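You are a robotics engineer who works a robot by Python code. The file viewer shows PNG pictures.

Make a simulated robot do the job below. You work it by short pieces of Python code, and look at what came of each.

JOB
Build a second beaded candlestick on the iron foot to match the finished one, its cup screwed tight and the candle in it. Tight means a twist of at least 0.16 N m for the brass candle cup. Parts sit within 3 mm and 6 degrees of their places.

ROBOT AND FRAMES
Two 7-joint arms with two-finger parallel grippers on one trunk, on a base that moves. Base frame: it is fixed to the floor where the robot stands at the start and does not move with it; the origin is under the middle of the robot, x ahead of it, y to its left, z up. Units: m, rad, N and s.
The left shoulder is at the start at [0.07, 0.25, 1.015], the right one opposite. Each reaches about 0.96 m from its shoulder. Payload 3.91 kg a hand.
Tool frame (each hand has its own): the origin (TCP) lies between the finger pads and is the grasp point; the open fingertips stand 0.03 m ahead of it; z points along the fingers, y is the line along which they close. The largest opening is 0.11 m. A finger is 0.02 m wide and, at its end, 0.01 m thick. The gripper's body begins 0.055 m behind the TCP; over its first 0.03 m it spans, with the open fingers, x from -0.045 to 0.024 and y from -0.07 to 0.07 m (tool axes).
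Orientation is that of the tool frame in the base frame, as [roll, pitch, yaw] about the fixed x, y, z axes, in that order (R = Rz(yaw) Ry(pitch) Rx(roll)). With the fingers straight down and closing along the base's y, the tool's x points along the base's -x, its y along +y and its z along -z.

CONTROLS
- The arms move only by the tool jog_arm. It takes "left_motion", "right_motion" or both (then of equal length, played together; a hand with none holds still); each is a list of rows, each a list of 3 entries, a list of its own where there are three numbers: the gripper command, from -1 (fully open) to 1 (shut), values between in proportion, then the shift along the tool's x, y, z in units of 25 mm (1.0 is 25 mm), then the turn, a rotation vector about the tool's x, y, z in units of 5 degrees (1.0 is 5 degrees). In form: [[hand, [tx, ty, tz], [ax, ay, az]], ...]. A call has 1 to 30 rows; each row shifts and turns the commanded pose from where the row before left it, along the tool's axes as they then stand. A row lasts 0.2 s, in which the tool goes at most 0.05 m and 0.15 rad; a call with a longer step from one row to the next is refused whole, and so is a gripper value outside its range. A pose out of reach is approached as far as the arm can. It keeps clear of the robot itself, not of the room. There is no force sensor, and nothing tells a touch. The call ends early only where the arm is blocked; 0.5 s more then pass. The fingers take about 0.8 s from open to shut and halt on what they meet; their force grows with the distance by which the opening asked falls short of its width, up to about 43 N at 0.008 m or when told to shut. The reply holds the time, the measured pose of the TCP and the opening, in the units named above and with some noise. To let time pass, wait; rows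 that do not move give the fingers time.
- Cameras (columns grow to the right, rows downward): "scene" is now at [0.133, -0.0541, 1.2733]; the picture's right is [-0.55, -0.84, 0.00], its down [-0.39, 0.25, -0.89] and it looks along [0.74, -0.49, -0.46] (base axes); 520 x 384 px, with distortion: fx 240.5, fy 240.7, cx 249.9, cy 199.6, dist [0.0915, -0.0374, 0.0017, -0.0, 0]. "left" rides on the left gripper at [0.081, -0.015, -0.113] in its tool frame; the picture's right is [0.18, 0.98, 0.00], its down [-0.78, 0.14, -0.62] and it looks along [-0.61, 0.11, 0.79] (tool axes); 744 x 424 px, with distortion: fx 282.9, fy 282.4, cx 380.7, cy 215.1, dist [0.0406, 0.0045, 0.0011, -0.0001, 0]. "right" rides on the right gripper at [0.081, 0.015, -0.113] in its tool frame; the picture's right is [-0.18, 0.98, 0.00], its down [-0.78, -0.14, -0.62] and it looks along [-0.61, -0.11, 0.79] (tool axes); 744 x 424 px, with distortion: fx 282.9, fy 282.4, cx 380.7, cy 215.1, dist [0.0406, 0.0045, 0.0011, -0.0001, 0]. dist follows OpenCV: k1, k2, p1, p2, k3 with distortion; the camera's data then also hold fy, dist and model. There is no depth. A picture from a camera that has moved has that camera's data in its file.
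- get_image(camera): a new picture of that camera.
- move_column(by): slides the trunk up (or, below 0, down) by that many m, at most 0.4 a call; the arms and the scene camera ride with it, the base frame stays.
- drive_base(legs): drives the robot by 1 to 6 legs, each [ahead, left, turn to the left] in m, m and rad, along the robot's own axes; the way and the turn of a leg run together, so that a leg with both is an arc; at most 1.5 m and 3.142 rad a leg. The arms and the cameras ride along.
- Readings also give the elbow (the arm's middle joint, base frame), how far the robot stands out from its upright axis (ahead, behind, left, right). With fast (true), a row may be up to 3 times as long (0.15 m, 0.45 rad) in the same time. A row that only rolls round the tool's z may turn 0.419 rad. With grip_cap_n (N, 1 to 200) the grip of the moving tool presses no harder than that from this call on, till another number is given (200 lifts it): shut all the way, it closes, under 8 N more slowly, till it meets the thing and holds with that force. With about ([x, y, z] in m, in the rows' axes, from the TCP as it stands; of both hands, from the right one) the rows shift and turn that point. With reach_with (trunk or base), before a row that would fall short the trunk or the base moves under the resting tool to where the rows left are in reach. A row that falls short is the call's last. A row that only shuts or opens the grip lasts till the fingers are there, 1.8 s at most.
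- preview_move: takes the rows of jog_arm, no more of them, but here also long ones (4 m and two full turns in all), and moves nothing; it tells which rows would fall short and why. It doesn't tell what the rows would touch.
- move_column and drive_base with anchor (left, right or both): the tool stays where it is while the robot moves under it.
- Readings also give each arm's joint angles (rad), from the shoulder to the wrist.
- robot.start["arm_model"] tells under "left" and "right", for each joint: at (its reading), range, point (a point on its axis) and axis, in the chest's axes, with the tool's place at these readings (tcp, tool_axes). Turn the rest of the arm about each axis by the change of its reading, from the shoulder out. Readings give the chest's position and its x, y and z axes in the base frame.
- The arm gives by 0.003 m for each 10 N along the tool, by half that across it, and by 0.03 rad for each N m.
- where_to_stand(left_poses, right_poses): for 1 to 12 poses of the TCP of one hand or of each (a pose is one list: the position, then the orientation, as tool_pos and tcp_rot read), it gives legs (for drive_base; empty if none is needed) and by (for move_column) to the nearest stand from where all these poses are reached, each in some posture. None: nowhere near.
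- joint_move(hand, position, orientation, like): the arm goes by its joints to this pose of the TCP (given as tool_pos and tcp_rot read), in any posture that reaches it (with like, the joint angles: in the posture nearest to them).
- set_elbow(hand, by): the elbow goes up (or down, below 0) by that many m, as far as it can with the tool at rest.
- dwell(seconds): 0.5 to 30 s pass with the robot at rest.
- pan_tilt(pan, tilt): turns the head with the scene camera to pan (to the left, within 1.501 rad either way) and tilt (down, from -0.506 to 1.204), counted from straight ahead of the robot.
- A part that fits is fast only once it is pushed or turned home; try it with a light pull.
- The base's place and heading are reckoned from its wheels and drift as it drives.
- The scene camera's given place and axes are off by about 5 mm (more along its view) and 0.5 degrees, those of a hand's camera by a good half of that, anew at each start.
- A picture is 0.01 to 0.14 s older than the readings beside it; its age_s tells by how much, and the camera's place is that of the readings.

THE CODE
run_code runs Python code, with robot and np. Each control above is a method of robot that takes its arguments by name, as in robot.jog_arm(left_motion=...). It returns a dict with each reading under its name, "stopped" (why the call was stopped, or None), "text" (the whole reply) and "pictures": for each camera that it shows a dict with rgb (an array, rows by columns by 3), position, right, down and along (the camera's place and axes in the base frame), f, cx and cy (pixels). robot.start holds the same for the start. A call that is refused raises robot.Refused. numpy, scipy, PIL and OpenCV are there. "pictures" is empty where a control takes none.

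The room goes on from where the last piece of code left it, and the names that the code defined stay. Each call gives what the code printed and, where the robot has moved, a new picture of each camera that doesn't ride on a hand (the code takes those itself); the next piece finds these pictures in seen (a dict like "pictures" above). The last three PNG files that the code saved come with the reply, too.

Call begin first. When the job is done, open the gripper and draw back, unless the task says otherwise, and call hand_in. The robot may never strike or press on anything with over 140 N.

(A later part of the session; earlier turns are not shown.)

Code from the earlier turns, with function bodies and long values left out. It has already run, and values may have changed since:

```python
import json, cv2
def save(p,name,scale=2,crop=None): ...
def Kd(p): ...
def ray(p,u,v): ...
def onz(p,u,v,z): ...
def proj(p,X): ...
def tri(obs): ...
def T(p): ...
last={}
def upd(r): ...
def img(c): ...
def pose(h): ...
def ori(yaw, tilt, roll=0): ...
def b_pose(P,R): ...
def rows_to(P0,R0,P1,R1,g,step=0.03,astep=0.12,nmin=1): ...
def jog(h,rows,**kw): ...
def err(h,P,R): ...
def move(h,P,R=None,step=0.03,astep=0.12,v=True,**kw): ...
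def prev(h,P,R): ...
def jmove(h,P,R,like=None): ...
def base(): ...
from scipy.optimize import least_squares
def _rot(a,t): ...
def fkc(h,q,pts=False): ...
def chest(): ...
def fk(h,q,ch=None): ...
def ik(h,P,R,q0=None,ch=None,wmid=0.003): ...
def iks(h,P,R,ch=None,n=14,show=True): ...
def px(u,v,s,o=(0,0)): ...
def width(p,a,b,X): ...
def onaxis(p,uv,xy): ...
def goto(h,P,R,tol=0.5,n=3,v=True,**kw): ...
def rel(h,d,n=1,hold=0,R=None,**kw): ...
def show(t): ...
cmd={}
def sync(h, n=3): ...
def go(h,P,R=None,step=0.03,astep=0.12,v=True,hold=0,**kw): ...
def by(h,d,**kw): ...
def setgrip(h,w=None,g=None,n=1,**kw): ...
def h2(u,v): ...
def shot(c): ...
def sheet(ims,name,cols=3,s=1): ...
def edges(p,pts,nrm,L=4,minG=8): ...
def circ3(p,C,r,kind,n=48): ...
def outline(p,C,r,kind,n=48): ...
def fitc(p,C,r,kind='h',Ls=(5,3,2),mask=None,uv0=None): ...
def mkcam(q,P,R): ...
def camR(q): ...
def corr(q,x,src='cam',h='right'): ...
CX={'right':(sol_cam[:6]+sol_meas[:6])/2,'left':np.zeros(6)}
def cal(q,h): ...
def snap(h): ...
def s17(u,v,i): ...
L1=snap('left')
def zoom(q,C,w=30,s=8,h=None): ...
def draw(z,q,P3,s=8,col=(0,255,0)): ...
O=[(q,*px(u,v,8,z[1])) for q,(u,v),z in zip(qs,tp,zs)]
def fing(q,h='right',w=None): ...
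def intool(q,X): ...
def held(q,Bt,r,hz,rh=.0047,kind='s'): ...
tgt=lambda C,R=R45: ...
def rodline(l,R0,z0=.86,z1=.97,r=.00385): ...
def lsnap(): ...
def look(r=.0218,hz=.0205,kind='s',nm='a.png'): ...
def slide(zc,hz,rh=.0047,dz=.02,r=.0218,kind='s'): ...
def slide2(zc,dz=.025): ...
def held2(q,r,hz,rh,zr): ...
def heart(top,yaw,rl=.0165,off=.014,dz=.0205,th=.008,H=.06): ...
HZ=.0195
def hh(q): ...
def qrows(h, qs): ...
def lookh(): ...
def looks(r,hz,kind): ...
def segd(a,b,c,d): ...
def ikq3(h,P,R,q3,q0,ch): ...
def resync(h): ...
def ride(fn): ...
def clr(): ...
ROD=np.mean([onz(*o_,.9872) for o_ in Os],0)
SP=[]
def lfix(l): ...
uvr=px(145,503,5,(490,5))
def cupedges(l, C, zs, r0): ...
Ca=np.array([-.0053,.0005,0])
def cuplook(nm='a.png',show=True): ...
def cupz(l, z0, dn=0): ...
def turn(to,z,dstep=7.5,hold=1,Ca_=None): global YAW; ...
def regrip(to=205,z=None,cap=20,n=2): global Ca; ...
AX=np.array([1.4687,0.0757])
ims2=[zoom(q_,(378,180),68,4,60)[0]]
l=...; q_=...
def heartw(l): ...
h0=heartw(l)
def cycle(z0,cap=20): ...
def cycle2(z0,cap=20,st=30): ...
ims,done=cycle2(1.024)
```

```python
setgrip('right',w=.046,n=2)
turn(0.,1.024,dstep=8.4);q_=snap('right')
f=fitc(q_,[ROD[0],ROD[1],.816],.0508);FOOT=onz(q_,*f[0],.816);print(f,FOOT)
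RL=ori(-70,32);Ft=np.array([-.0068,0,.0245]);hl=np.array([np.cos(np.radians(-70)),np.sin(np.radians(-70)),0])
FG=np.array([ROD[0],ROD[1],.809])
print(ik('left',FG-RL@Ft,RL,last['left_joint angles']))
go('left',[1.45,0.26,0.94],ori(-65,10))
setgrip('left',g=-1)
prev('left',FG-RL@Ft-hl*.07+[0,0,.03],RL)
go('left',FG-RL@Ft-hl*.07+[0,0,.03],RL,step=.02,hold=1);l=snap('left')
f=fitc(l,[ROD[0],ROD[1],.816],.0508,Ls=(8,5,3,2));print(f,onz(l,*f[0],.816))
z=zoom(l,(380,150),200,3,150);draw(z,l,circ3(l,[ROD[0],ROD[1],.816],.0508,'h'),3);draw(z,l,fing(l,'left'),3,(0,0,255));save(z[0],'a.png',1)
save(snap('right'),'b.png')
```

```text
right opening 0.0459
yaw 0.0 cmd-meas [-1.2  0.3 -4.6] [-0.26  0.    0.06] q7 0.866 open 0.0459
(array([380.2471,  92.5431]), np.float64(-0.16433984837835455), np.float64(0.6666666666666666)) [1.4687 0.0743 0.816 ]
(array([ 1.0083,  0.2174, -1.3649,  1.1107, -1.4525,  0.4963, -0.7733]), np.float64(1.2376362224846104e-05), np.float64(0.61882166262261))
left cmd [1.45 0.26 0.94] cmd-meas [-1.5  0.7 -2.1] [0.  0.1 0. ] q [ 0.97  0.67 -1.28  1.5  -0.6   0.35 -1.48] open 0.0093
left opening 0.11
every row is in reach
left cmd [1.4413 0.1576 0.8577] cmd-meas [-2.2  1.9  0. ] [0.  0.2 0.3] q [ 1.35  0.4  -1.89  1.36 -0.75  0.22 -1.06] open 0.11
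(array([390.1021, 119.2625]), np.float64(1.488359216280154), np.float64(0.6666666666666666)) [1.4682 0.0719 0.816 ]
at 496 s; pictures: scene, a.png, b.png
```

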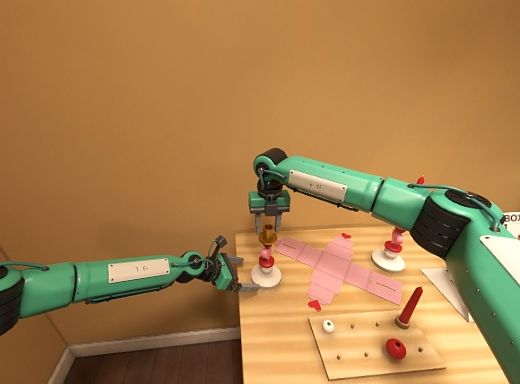

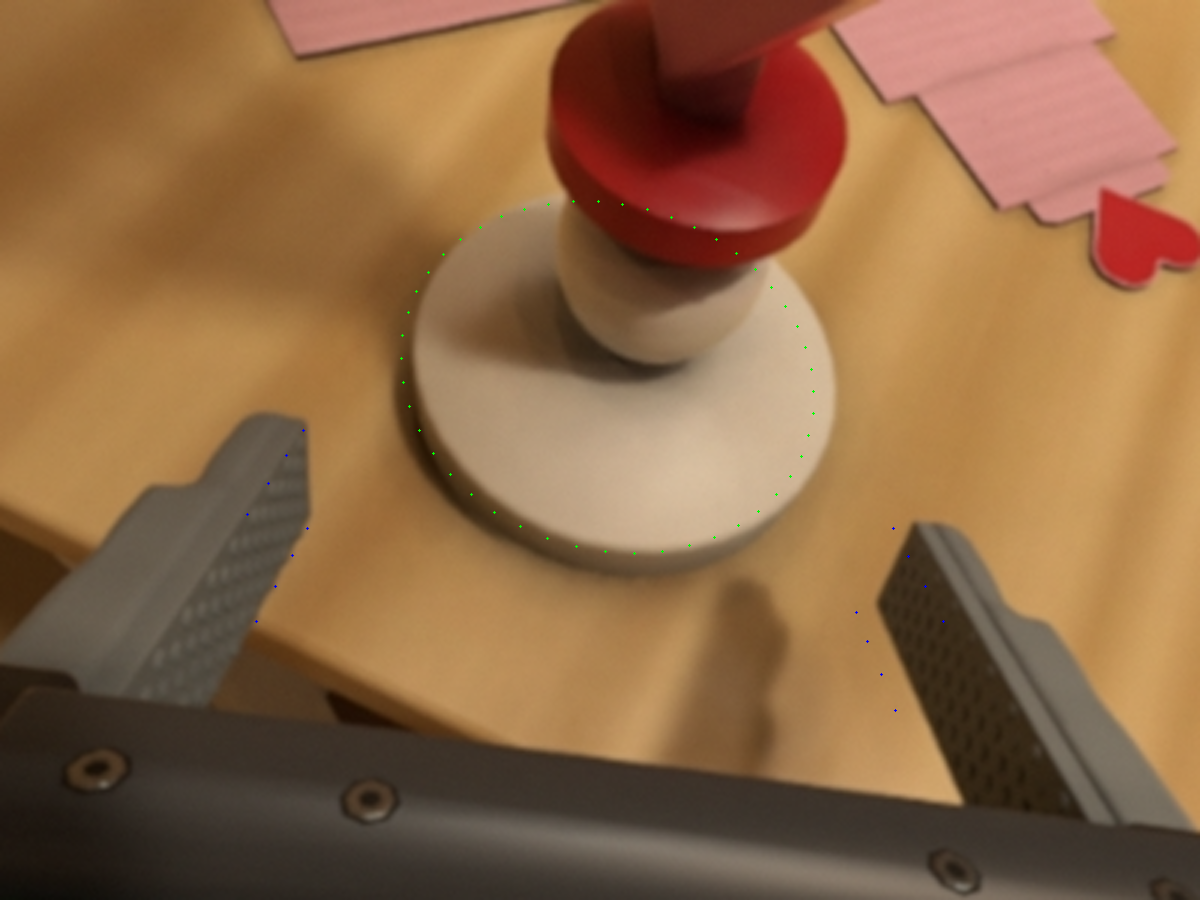

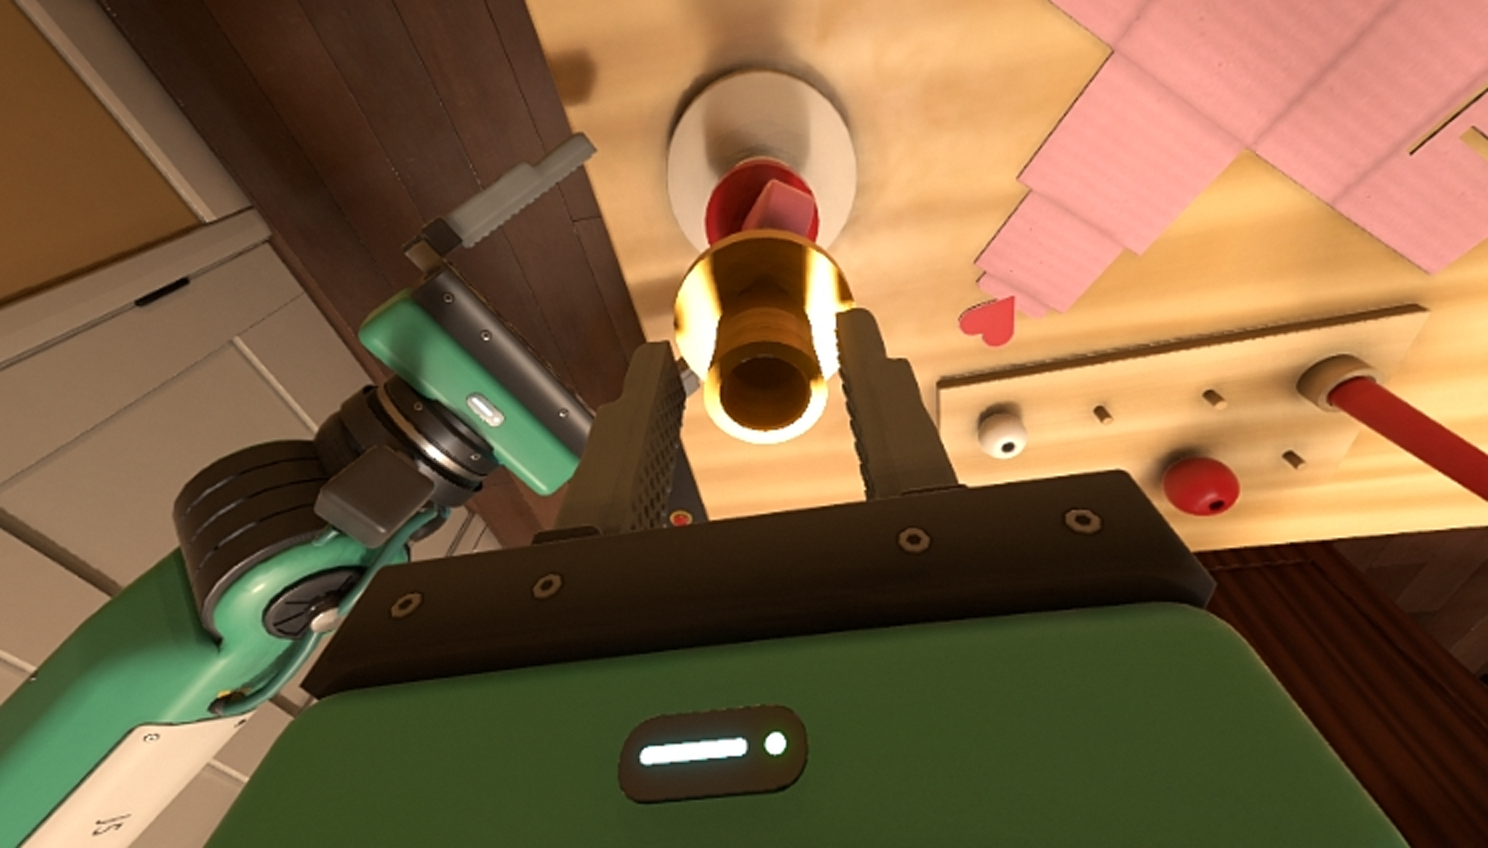

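```python
lraw=l['raw'];oz=z[1];uvF=f[0]
tips=[((.0095,-.0558,.0297),(305,420)),((-.01,-.0558,.0297),(310,513)),((.0095,.0558,.0297),(915,522)),((-.01,.0558,.0297),(878,602))]
RODold=np.array([1.4703,0.0777,0.9872])
def fL(x):
    CX['left']=x;c=cal(lraw,'left');Pt,Rt=c['tool'];r=[]
    for X_,uv in tips: r+=list((proj(c,Pt+Rt@np.array(X_))[0]-px(*uv,3,oz))/1.0)
    r+=list((proj(c,FOOT)[0]-uvF)/1.5)
    r+=list((proj(cal(L1['raw'],'left'),RODold)[0]-O[3][1:])/1.5)
    r+=list((proj(cal(SP[2][1]['raw'],'left'),ROD)[0]-uvr)/1.5)
    return np.r_[r,x[:3]/.002,x[3:]/.005]
s=least_squares(fL,np.zeros(6),x_scale=.001);CX['left']=s.x;print(s.x[:3]*1000,np.degrees(s.x[3:]),np.round(s.fun,1))
def lfoot():
    l=snap('left');f=fitc(l,FOOT,.0508,Ls=(6,3,2));Fp=onz(l,*f[0],.816)-[0,0,.007];d=Fp-l['tool'][0]-RL@Ft
    print('foot',Fp,f[1:], 'to go',np.round(d*1000,1),'lateral',round(d@RL[:,1]*1000,1),'tool z',l['tool'][0][2]);return l,Fp,d
l,Fp,d=lfoot()
by('left',d-hl*.035+[0,0,.012],step=.012,hold=1);l,Fp,d=lfoot()
by('left',d-hl*.01+[0,0,.004],step=.008,hold=1);l,Fp,d=lfoot()
z=zoom(l,(380,170),200,3,130);draw(z,l,circ3(l,Fp+[0,0,.007],.0508,'h'),3);draw(z,l,fing(l,'left'),3,(0,0,255));save(z[0],'a.png',1)
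save(snap('right'),'b.png',3,(170,0,520,260))
```

```text
[-2.05    1.6527  2.394 ] [-0.0782 -0.0793  0.0815] [ 0.3 -0.3  0.   1.2 -0.5 -0.9 -1.1  0.3  0.8 -1.3  0.5  0.2  0.3  1.1
 -1.   0.8  1.2 -0.3 -0.3  0.3]
foot [1.4688 0.0764 0.809 ] (np.float64(1.0794744626258026), np.float64(0.7083333333333334)) to go [ 19.1 -63.7 -30.7] lateral 3.9 tool z 0.8584839322744854
left cmd [1.4484 0.1268 0.839 ] cmd-meas [0.4 0.4 0.6] [0.  0.2 0.3] q [ 1.3   0.32 -1.87  1.27 -0.75  0.22 -1.08] open 0.11
foot [1.4682 0.0755 0.809 ] (np.float64(1.3576141559904833), np.float64(0.6458333333333333)) to go [ 13.6 -34.3 -10.7] lateral -1.1 tool z 0.8384732015975864
left cmd [1.4586 0.1019 0.8323] cmd-meas [-1.6  2.4 -0.4] [0.  0.2 0.3] q [ 1.28  0.24 -1.87  1.17 -0.68  0.23 -1.14] open 0.11
foot [1.4687 0.0748 0.809 ] (np.float64(1.1899360408006703), np.float64(0.4375)) to go [ 3.2 -8.9 -4. ] lateral 0.0 tool z 0.8317605286090857
at 498 s; pictures: scene, a.png, b.png
```

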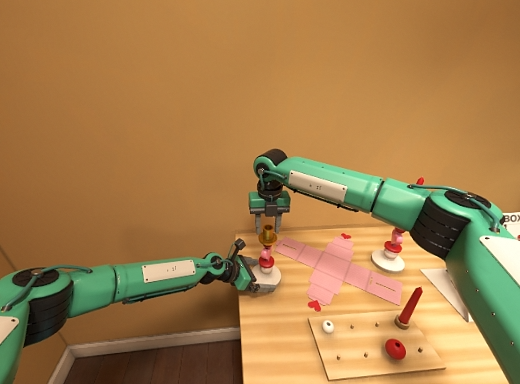

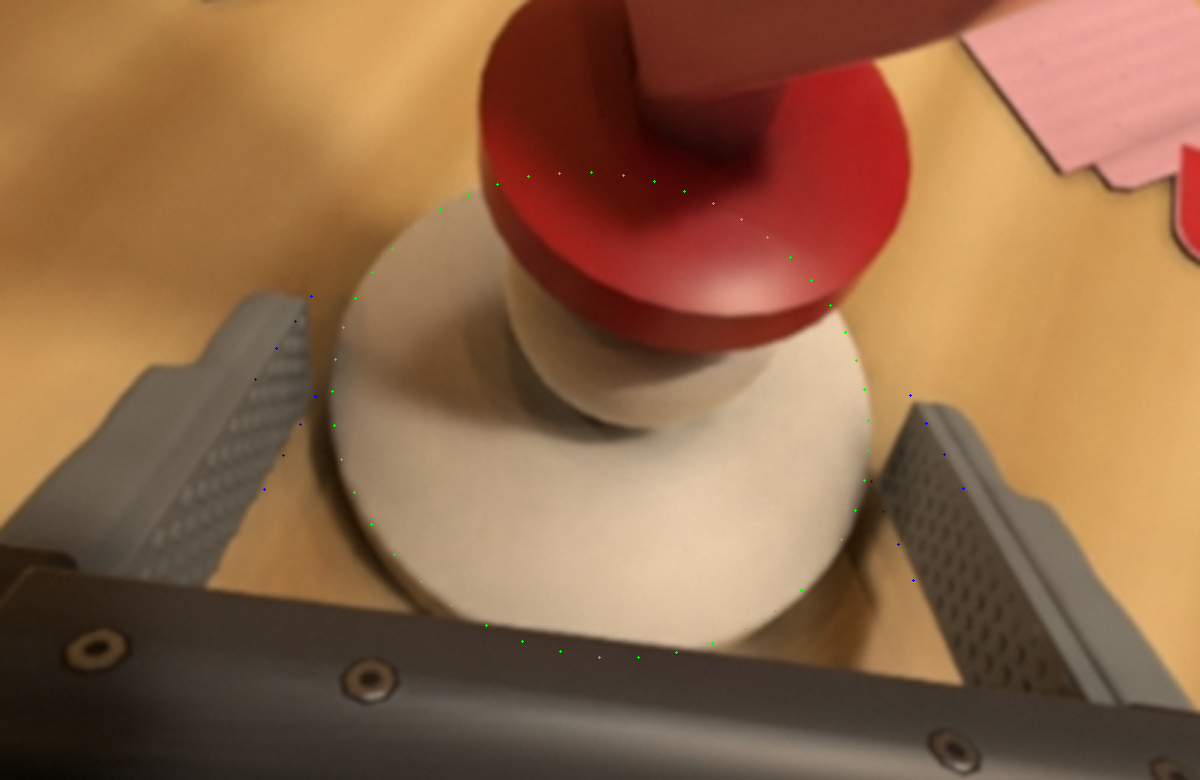

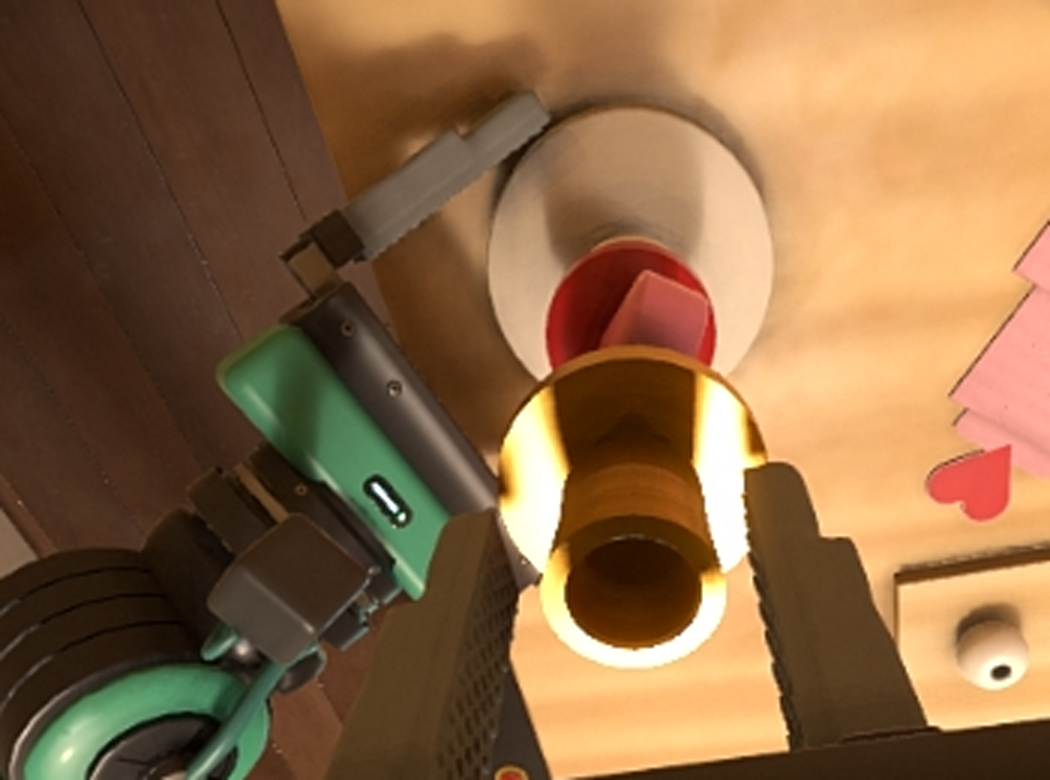

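```python
by('left',d+hl*.002+[0,0,.0003],step=.004,hold=1);l,Fp,d=lfoot()
setgrip('left',g=1,n=2,grip_cap_n=40);l,Fp,d=lfoot();print(err('left',*cmd['left']))
z=zoom(l,(380,170),200,3,150);save(z[0],'a.png',1)
q_=snap('right');save(q_,'b.png',3,(170,0,520,260))
Pt,Rt=q_['tool'];f=fitc(q_,[FOOT[0],FOOT[1],1.0175],.0162);CTOP=onz(q_,*f[0],1.0175);print(f,CTOP,intool(q_,CTOP),fitc(q_,FOOT,.0508),onz(q_,*fitc(q_,FOOT,.0508)[0],.816))
```

```text
left cmd [1.4625 0.0911 0.8286] cmd-meas [-0.6  1.1  1.6] [0.1 0.2 0.4] q [ 1.27  0.22 -1.86  1.13 -0.68  0.24 -1.14] open 0.11
foot [1.4685 0.0757 0.809 ] (np.float64(1.031548217541541), np.float64(0.4375)) to go [-1.1  1.4 -0.2] lateral 0.6 tool z 0.8279934547646524
left opening 0.1022
foot [1.4687 0.0754 0.809 ] (np.float64(0.9376879085870989), np.float64(0.2708333333333333)) to go [-0.6  1.4  0.1] lateral 0.1 tool z 0.8276429151519307
(array([-0.2911,  1.3964,  1.8813]), array([-0.0963,  0.0491,  0.2906]))
(array([380.4445, 197.707 ]), np.float64(0.24542412899918786), np.float64(0.875)) [1.4696 0.0754 1.0175] [-0.0011  0.0012  0.0104] (array([379.4583,  92.3125]), np.float64(0.2908900831153721), np.float64(0.6666666666666666)) [1.4691 0.076  0.816 ]
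at 501 s; pictures: scene, a.png, b.png
```

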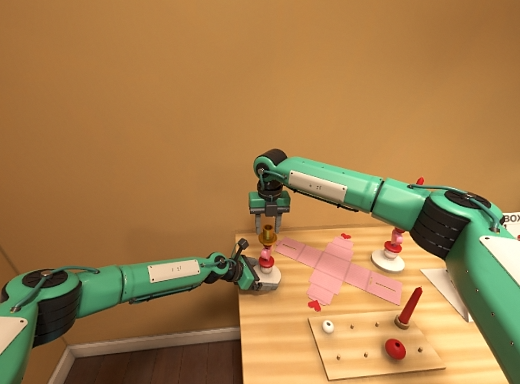

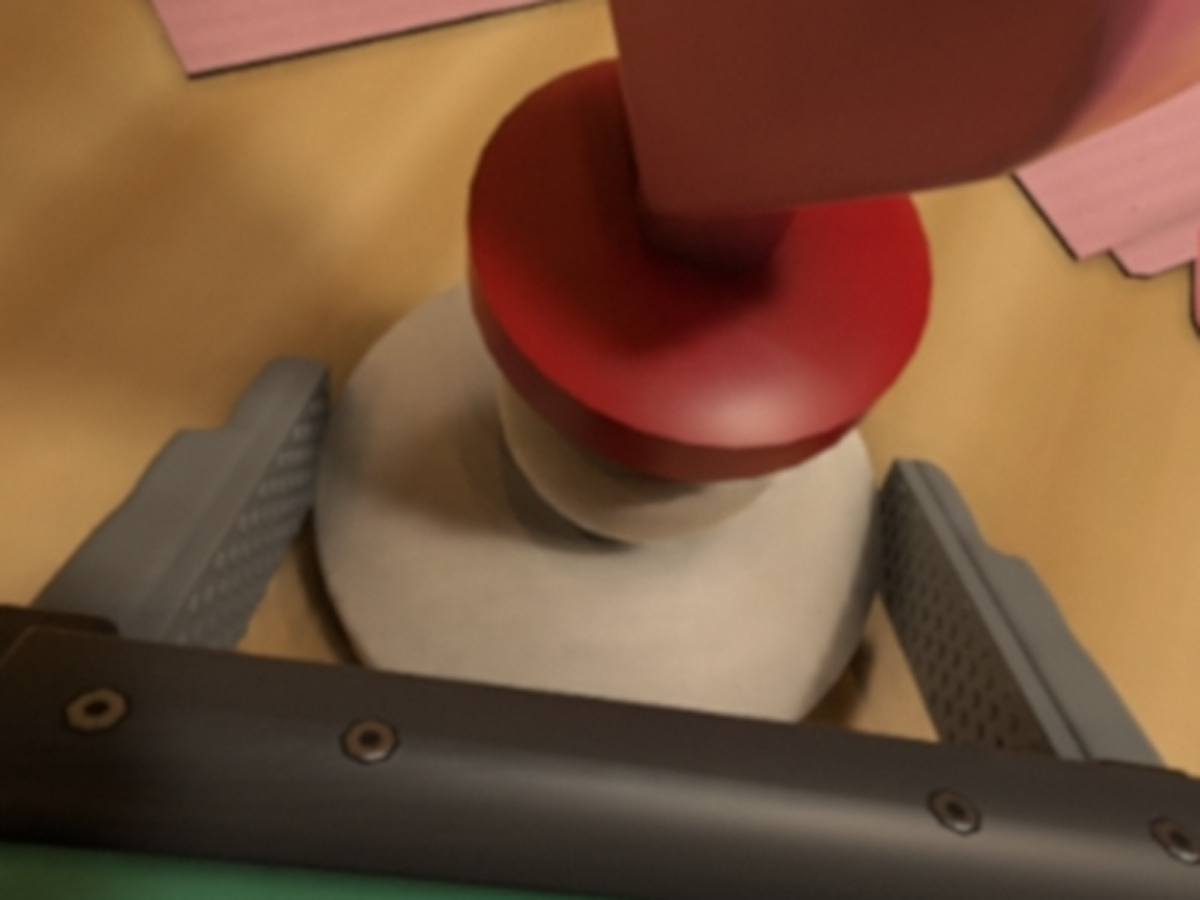

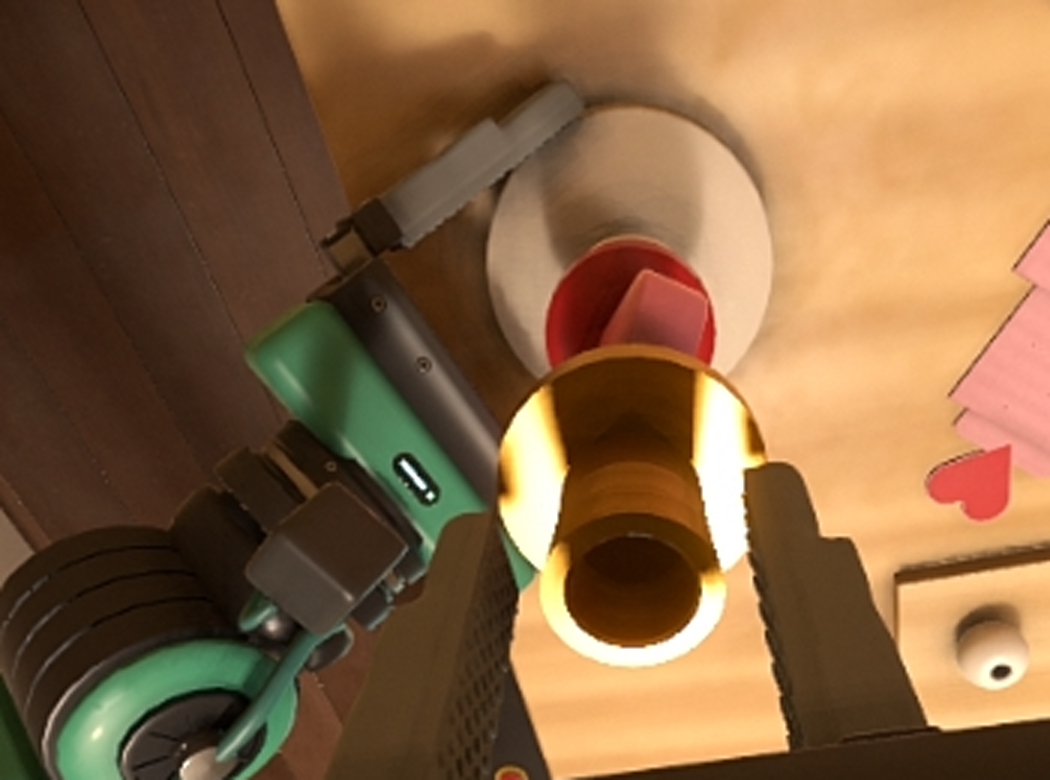

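```python
def planeyaw(a,b,region,z=.801):
    # yaw (deg) and shift (mm) of the camera from picture a to b, from table features
    ga=cv2.cvtColor(a['rgb'],cv2.COLOR_RGB2GRAY);gb=cv2.cvtColor(b['rgb'],cv2.COLOR_RGB2GRAY)
    gb=np.clip(gb.astype(float)*ga[region>0].mean()/gb[region>0].mean(),0,255).astype(np.uint8)
    p0_=cv2.goodFeaturesToTrack(ga,80,.02,7,mask=region,blockSize=7)
    p1_,st,_=cv2.calcOpticalFlowPyrLK(ga,gb,p0_,None,winSize=(17,17),maxLevel=2)
    A=np.array([onz(a,*u,z)[:2] for u in p0_[st[:,0]>0,0]]);B=np.array([onz(a,*u,z)[:2] for u in p1_[st[:,0]>0,0]]);c=FOOT[:2]
    f=lambda x:((A-c)+x[:2]/1000+np.radians(x[2])*np.c_[-(A-c)[:,1],(A-c)[:,0]]-(B-c)).ravel()*1000
    s=least_squares(f,np.zeros(3),loss='cauchy',f_scale=.1);return round(-s.x[2],3),np.round(-s.x[:2],2),len(A),round(np.median(np.abs(s.fun)),3)
ML=np.zeros((424,744),np.uint8);ML[8:140,8:330]=255;ML[75:250,545:736]=255
def tablemask(q_):
    m=np.zeros((424,744),np.uint8)
    poly=np.array([[1.33,-.0,.8],[1.40,-.0,.8],[1.69,-.0,.8],[1.69,-.3,.8],[1.33,-.3,.8]])
    vs,us=np.mgrid[6:260:4,6:740:4]
    for u,v in zip(us.ravel(),vs.ravel()):
        X_=onz(q_,u,v,.8)
        if 1.1<X_[0]<1.69 and -.3<X_[1]<-.0 and not(250<u<500 and v>140) and v<270-.12*(u-190)-12: m[v-2:v+2,u-2:u+2]=255
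    return m
turn(100.,1.0225,dstep=8.4)
AX=np.array([1.4679,0.0757]);turn(101.,1.0225)
l0=snap('left');setgrip('right',g=1,n=3,grip_cap_n=10)
for yw in range(90,-1,-10):
    turn(float(yw),1.0222,dstep=2.5,hold=1);l=snap('left')
    print('      left twist',planeyaw(l0,l,ML),np.round(err('left',*cmd['left'])[1],2))
qa=snap('right');la=l
save(l,'a.png',2);save(qa,'b.png',2)
```

```text
yaw 100.0 cmd-meas [-1.9  1.5 -3.7] [-0.24  0.05  0.19] q7 -0.878 open 0.0459
yaw 101.0 cmd-meas [-1.9  0.8 -5.1] [-0.1  -0.11  0.45] q7 -0.892 open 0.0459
right opening 0.0321
yaw 90.0 cmd-meas [-1.5  0.3 -3.5] [-0.17 -0.15  0.05] q7 -0.707 open 0.0309
      left twist (np.float64(0.013), array([0.04, 0.  ]), 30, np.float64(0.032)) [-0.1   0.05  0.29]
yaw 80.0 cmd-meas [-1.6  0.3 -3.4] [-0.05  0.04 -0.04] q7 -0.529 open 0.0311
      left twist (np.float64(-0.065), array([0.11, 0.06]), 30, np.float64(0.043)) [-0.1   0.05  0.35]
yaw 70.0 cmd-meas [-1.5  0.4 -3.3] [-0.07 -0.01  0.04] q7 -0.354 open 0.0311
      left twist (np.float64(-0.12), array([0.15, 0.04]), 30, np.float64(0.051)) [-0.1   0.05  0.35]
yaw 60.0 cmd-meas [-1.8  0.1 -3.2] [0.05 0.21 0.01] q7 -0.178 open 0.0314
      left twist (np.float64(-0.104), array([ 0.08, -0.01]), 30, np.float64(0.066)) [-0.1   0.05  0.35]
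yaw 50.0 cmd-meas [-2.   0.7 -3.6] [ 0.06  0.07 -0.08] q7 -0.005 open 0.0315
      left twist (np.float64(-0.261), array([ 0.05, -0.06]), 30, np.float64(0.086)) [0.01 0.09 0.52]
yaw 40.0 cmd-meas [-1.6  1.2 -3.8] [ 0.01 -0.07 -0.05] q7 0.169 open 0.0318
      left twist (np.float64(-0.296), array([-0.07, -0.04]), 30, np.float64(0.101)) [0.01 0.09 0.52]
yaw 30.0 cmd-meas [-1.5  0.3 -4. ] [-0.01  0.32  0.21] q7 0.351 open 0.0325
      left twist (np.float64(-0.244), array([-0.1 , -0.07]), 30, np.float64(0.121)) [0.01 0.09 0.52]
yaw 20.0 cmd-meas [-1.9  0.2 -3.5] [0.17 0.12 0.12] q7 0.52 open 0.0319
      left twist (np.float64(-0.134), array([-0.15, -0.03]), 30, np.float64(0.121)) [-0.04  0.07  0.46]
yaw 10.0 cmd-meas [-1.5  2.  -2.6] [-0.12 -0.2  -0.03] q7 0.689 open 0.0312
      left twist (np.float64(-0.019), array([-0.17,  0.01]), 30, np.float64(0.117)) [0.07 0.11 0.18]
yaw 0.0 cmd-meas [-1.8  2.  -2.8] [0.15 0.11 0.17] q7 0.869 open 0.0314
      left twist (np.float64(-0.177), array([-0.26, -0.2 ]), 30, np.float64(0.157)) [0.07 0.11 0.23]
at 517 s; pictures: scene, a.png, b.png
```

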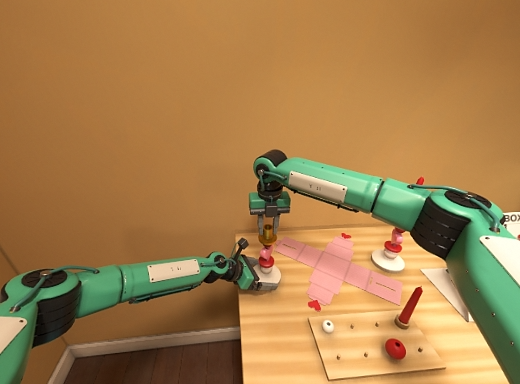

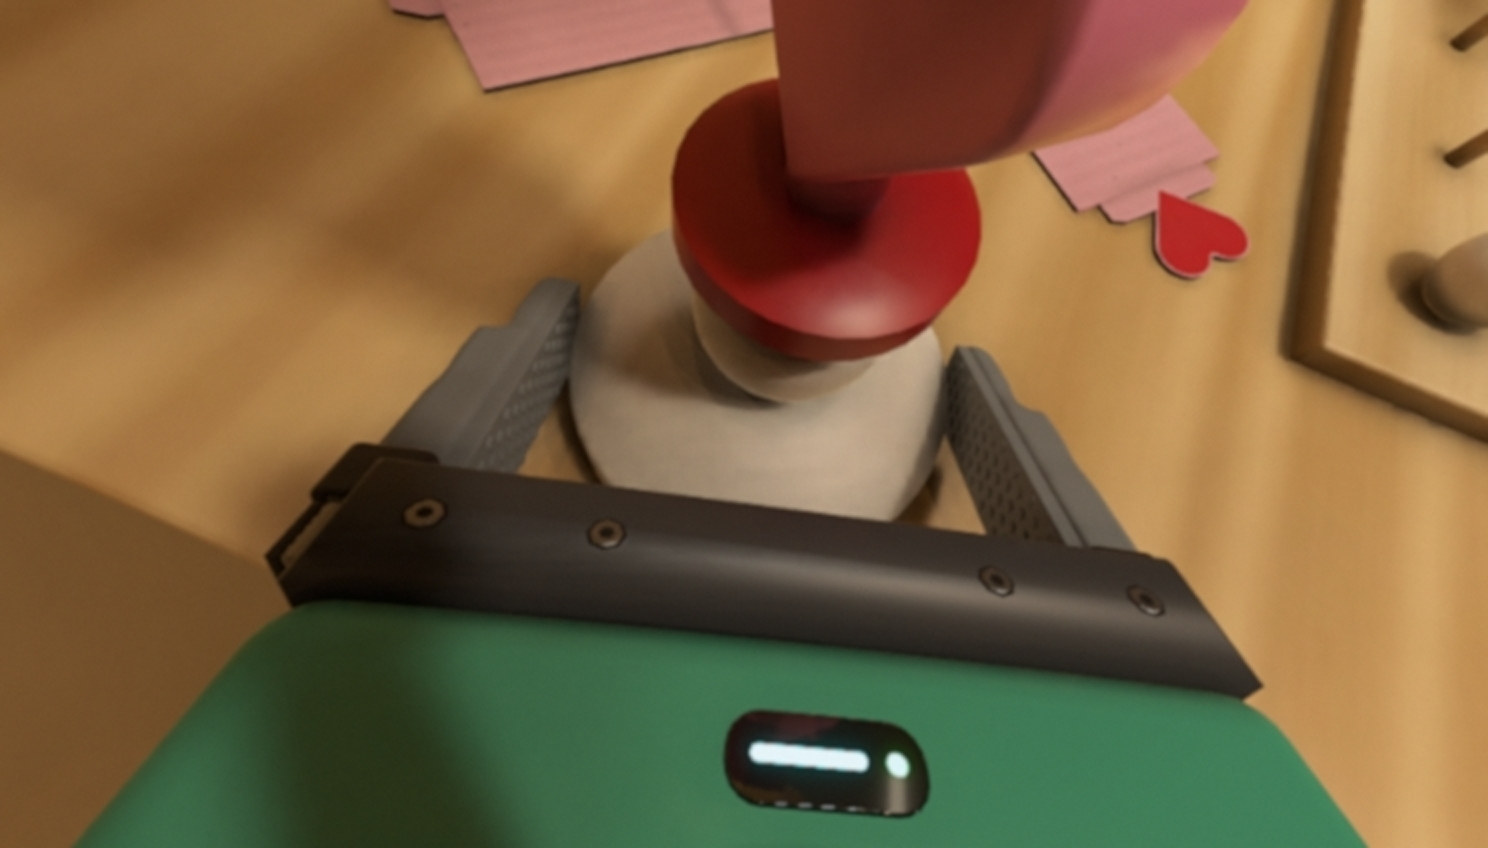

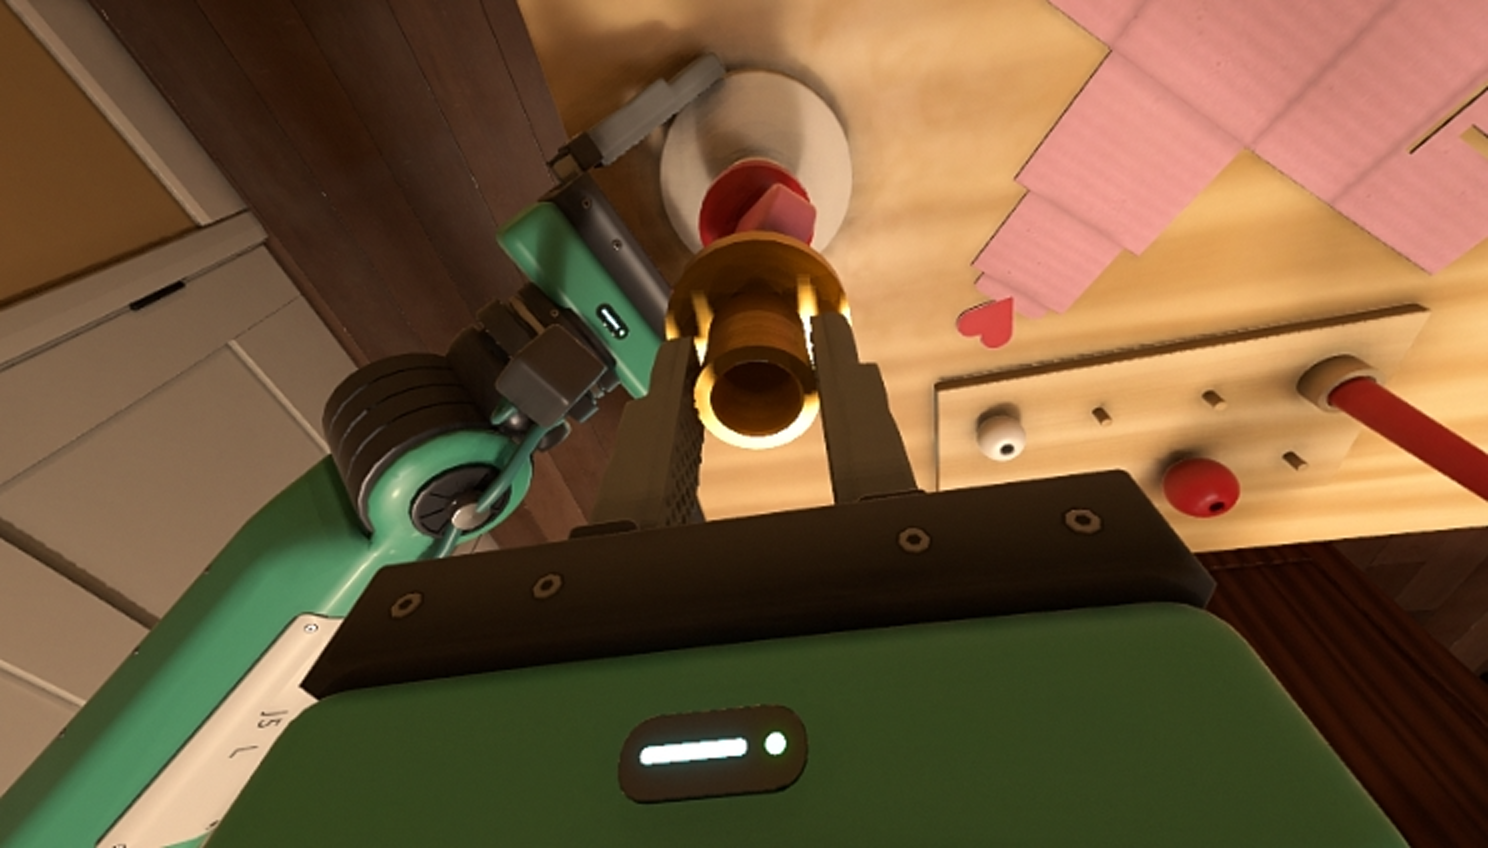

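```python
setgrip('right',w=.046,n=2);qb=snap('right');lb=snap('left')
MR=tablemask(qb);print('spring back right',planeyaw(qa,qb,MR),'left',planeyaw(la,lb,ML),planeyaw(l0,lb,ML))
turn(50.,1.0225,dstep=8.4);turn(45.,1.0225)
l1=snap('left');setgrip('right',g=1,n=3,grip_cap_n=22)
for yw in range(40,-1,-5):
    turn(float(yw),1.0223,dstep=1.7,hold=1);l=snap('left');t=planeyaw(l1,l,ML)
    print('      left twist',t,np.round(err('left',*cmd['left'])[1],2))
    if abs(t[0])>.8 or err('right',*cmd['right'])[1][2]<-.65: break
qa=snap('right');la=l
sheet([zoom(x,(400,100),220,2,100)[0] for x in(l1,la)],'a.png',1)
```

```text
right opening 0.0459
spring back right (np.float64(-0.109), array([0.08, 1.24]), 32, np.float64(0.067)) left (np.float64(-0.005), array([0.19, 0.06]), 31, np.float64(0.042)) (np.float64(-0.121), array([-0.2 , -0.02]), 30, np.float64(0.137))
yaw 50.0 cmd-meas [-0.5 -0.4 -3.6] [0.1  0.11 0.1 ] q7 0.0 open 0.0459
yaw 45.0 cmd-meas [-1.9  0.6 -3.2] [0.06 0.06 0.48] q7 0.089 open 0.0459
right opening 0.0309
yaw 40.0 cmd-meas [-2.3  0.5 -3.2] [0.11 0.1  0.01] q7 0.169 open 0.0309
      left twist (np.float64(-0.091), array([ 0.11, -0.04]), 30, np.float64(0.035)) [0.08 0.08 0.28]
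yaw 35.0 cmd-meas [-2.2  0.8 -3.2] [-0.06  0.03  0.05] q7 0.255 open 0.0309
      left twist (np.float64(-0.173), array([-0.07, -0.14]), 30, np.float64(0.065)) [0.06 0.14 0.36]
yaw 30.0 cmd-meas [-2.3  0.9 -3.2] [-0.05 -0.1   0.21] q7 0.344 open 0.0309
      left twist (np.float64(-0.156), array([-0.11, -0.11]), 30, np.float64(0.062)) [0.06 0.14 0.36]
yaw 25.0 cmd-meas [-2.3  1.  -3.2] [ 0.1  -0.14  0.08] q7 0.428 open 0.0309
      left twist (np.float64(-0.186), array([-0.05, -0.18]), 30, np.float64(0.072)) [-0.1   0.05  0.41]
yaw 20.0 cmd-meas [-1.8  0.7 -3.2] [0.19 0.25 0.06] q7 0.522 open 0.0309
      left twist (np.float64(-0.379), array([ 0.18, -0.18]), 30, np.float64(0.09)) [0.05 0.16 0.59]
yaw 15.0 cmd-meas [-2.   1.1 -3.1] [ 0.12  0.33 -0.07] q7 0.607 open 0.0309
      left twist (np.float64(-0.329), array([-0.06, -0.05]), 30, np.float64(0.073)) [-0.08 -0.01  0.79]
yaw 10.0 cmd-meas [-2.3  0.8 -3.3] [0.22 0.27 0.03] q7 0.695 open 0.0309
      left twist (np.float64(-0.296), array([-0.13, -0.08]), 30, np.float64(0.074)) [-0.08 -0.01  0.67]
yaw 5.0 cmd-meas [-2.2  0.8 -3.3] [ 0.04 -0.05  0.19] q7 0.78 open 0.0309
      left twist (np.float64(-0.316), array([-0.18, -0.11]), 30, np.float64(0.067)) [-0.08 -0.01  0.79]
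yaw 0.0 cmd-meas [-1.7  0.8 -3.4] [ 0.26 -0.12  0.4 ] q7 0.873 open 0.0309
      left twist (np.float64(-0.528), array([ 0.27, -0.49]), 30, np.float64(0.104)) [-0.06  0.13  0.65]
at 530 s; pictures: scene, a.png
```

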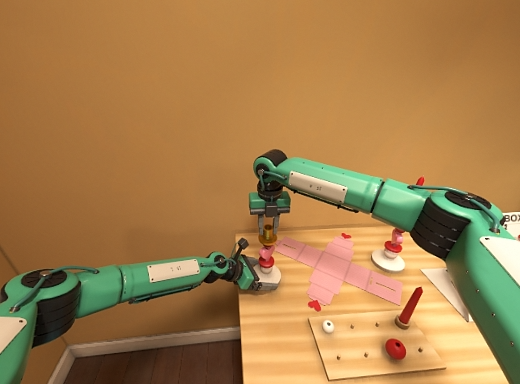

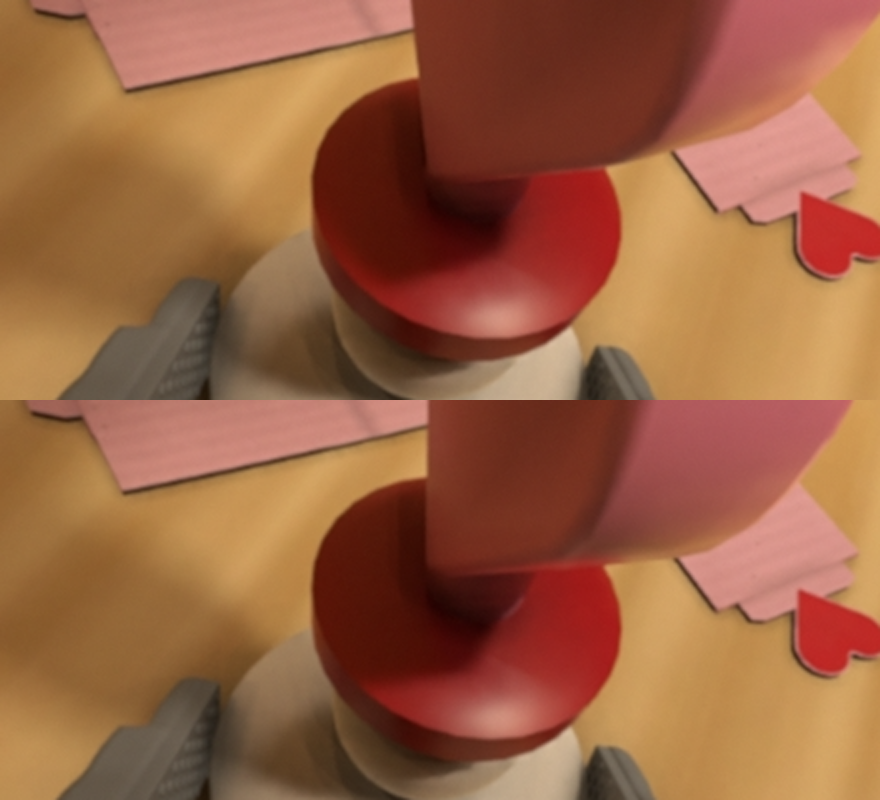

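```python
def hedge(l):
    row=cv2.GaussianBlur(l['rgb'][18:24,370:680].astype(float).mean(0)[None],(5,1),0)[0]
    g=np.diff(row[:,2]);i0=int(np.argmin(np.diff(row[:120,1])));i=i0+15+int(np.argmax(g[i0+15:i0+170]));return i0+370,i+370
print(hedge(l1),hedge(la));ims=[]
for yw in range(-8,-90,-8):
    turn(float(yw),1.0222,dstep=2,hold=1);l=snap('left');t=planeyaw(l1,l,ML)
    print('      left twist',t,np.round(err('left',*cmd['left'])[1],2),'heart',hedge(l),'q7 lag',round(.874-np.radians(yw)-last['right_joint angles'][6],3))
    ims.append(zoom(l,(450,100),200,1,100)[0])
    if abs(t[0])>1.0 or err('right',*cmd['right'])[1][2]<-.8: break
qa=snap('right');la=l
sheet(ims,'a.png',4)
```

```text
(386, 536) (393, 494)
yaw -8.0 cmd-meas [-2.1  1.1 -3.3] [ 0.19 -0.14  0.14] q7 1.007 open 0.0309
      left twist (np.float64(-0.365), array([-0.22, -0.1 ]), 30, np.float64(0.066)) [0.02 0.06 0.63] heart (394, 487) q7 lag 0.007
yaw -16.0 cmd-meas [-2.1  1.2 -3.3] [0.25 0.11 0.16] q7 1.147 open 0.0309
      left twist (np.float64(-0.359), array([-0.2 , -0.12]), 30, np.float64(0.07)) [0.02 0.06 0.63] heart (395, 479) q7 lag 0.006
yaw -24.0 cmd-meas [-1.8  0.9 -3.4] [ 0.28  0.13 -0.11] q7 1.286 open 0.0309
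      left twist (np.float64(-0.401), array([-0.45, -0.58]), 30, np.float64(0.133)) [0.01 0.09 0.63] heart (396, 471) q7 lag 0.007
yaw -32.0 cmd-meas [-0.8  1.3 -3. ] [0.05 0.04 0.37] q7 1.431 open 0.0309
      left twist (np.float64(-0.467), array([-0.31, -0.42]), 30, np.float64(0.111)) [0.01 0.09 0.63] heart (397, 463) q7 lag 0.002
yaw -40.0 cmd-meas [-0.5  1.6 -2.9] [ 0.11  0.28 -0.24] q7 1.562 open 0.031
      left twist (np.float64(-0.451), array([-0.43,  0.11]), 30, np.float64(0.099)) [-0.09  0.02  0.74] heart (398, 456) q7 lag 0.01
yaw -48.0 cmd-meas [-0.9  1.2 -3. ] [ 0.21 -0.32 -0.16] q7 1.696 open 0.0317
      left twist (np.float64(-0.212), array([-1.12, -0.26]), 30, np.float64(0.147)) [ 0.12 -0.04  0.71] heart (398, 456) q7 lag 0.016
yaw -56.0 cmd-meas [-1.5  2.3 -2.6] [-0.12 -0.33  0.03] q7 1.84 open 0.0319
      left twist (np.float64(-0.173), array([-0.49, -0.25]), 30, np.float64(0.073)) [-0.03  0.04  0.45] heart (398, 456) q7 lag 0.011
yaw -64.0 cmd-meas [-1.3  2.  -2.6] [-0.09 -0.07  0.46] q7 1.99 open 0.0316
      left twist (np.float64(-0.042), array([-0.26, -0.23]), 30, np.float64(0.051)) [-0.05  0.1   0.24] heart (398, 456) q7 lag 0.001
yaw -72.0 cmd-meas [ 0.   1.2 -3.1] [ 0.14 -0.05  0.19] q7 2.128 open 0.0309
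      left twist (np.float64(-0.132), array([-0.08, -0.31]), 30, np.float64(0.056)) [-0.05  0.1   0.36] heart (398, 456) q7 lag 0.003
yaw -80.0 cmd-meas [-0.1  1.4 -3.4] [ 0.06 -0.02 -0.02] q7 2.262 open 0.0315
      left twist (np.float64(-0.394), array([-0.04, -0.2 ]), 30, np.float64(0.081)) [-0.02  0.01  0.73] heart (399, 568) q7 lag 0.008
yaw -88.0 cmd-meas [-0.1  0.6 -3.5] [ 0.23 -0.03 -0.11] q7 2.403 open 0.0319
      left twist (np.float64(-0.353), array([-0.05, -0.16]), 30, np.float64(0.093)) [-0.04  0.07  0.63] heart (399, 568) q7 lag 0.007
at 543 s; pictures: scene, a.png
```

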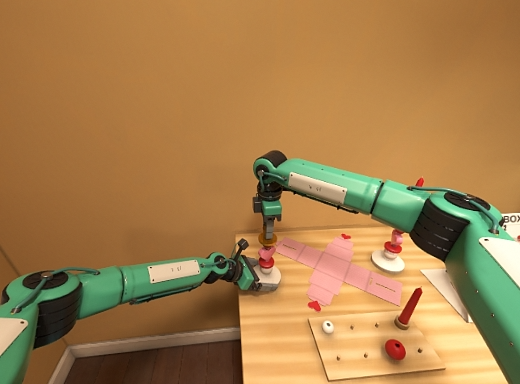

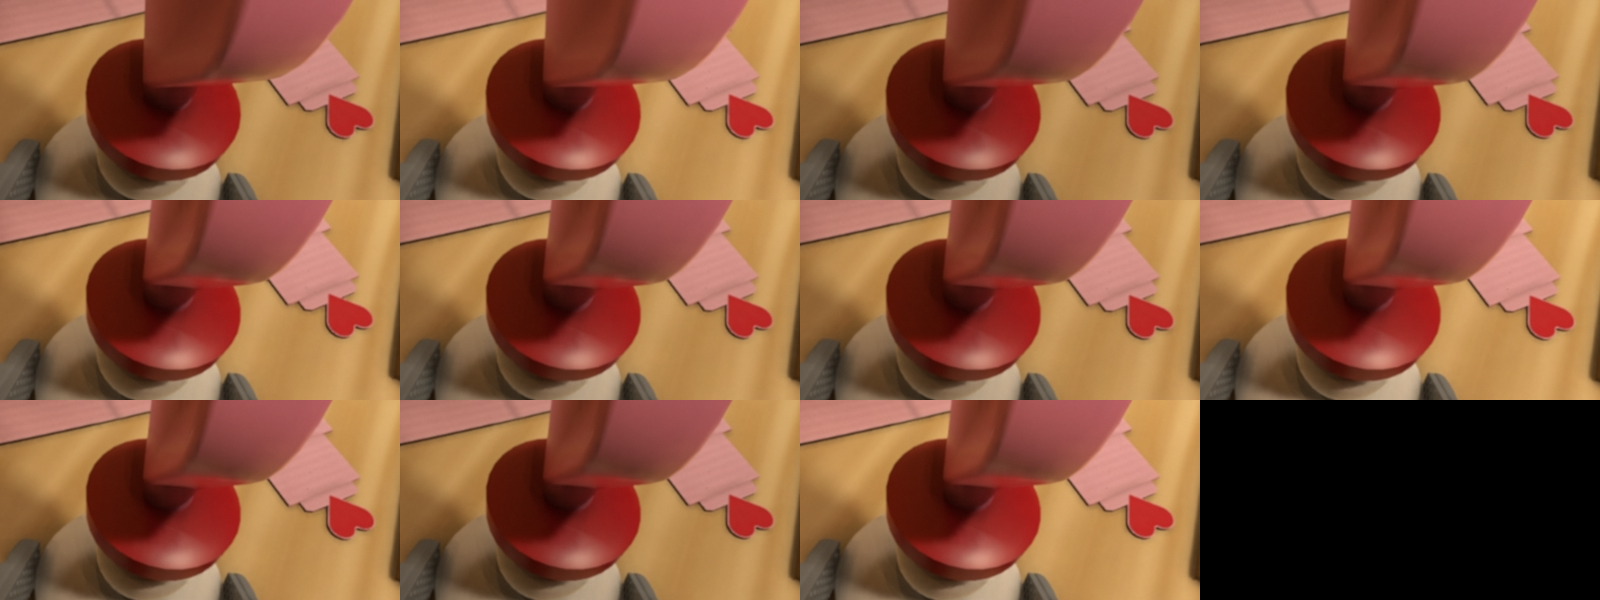

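```python
setgrip('right',w=.046,n=2)
turn(-60.,1.0225,dstep=8.4);qs1=snap('right');turn(30.,1.0225,dstep=8.4);qs2=snap('right');lb=snap('left')
HTOP=np.array([FOOT[0],FOOT[1]+.001,.9425])
ims=[]
for c,y in((l0,-36),(l1,-48),(lb,-76)):
    z=zoom(c,(480,70),140,2,100);draw(z,c,heart(HTOP,y,.016,.013,HZ,.0085),2);ims.append(z[0])
sheet(ims,'a.png',3)
ims=[]
for c,y in((qs1,-76),(qs2,-76),(q_,-36)):
    z=zoom(c,(380,110),40,7,35);draw(z,c,heart(HTOP,y,.016,.013,HZ,.0085),7);ims.append(z[0])
sheet(ims,'b.png',3)
```

```text
right opening 0.046
yaw -60.0 cmd-meas [-0.5  0.7 -3. ] [0.03 0.06 0.16] q7 1.916 open 0.046
yaw 30.0 cmd-meas [-0.5  0.6 -3.1] [ 0.14 -0.05  0.38] q7 0.347 open 0.046
at 547 s; pictures: scene, a.png, b.png
```

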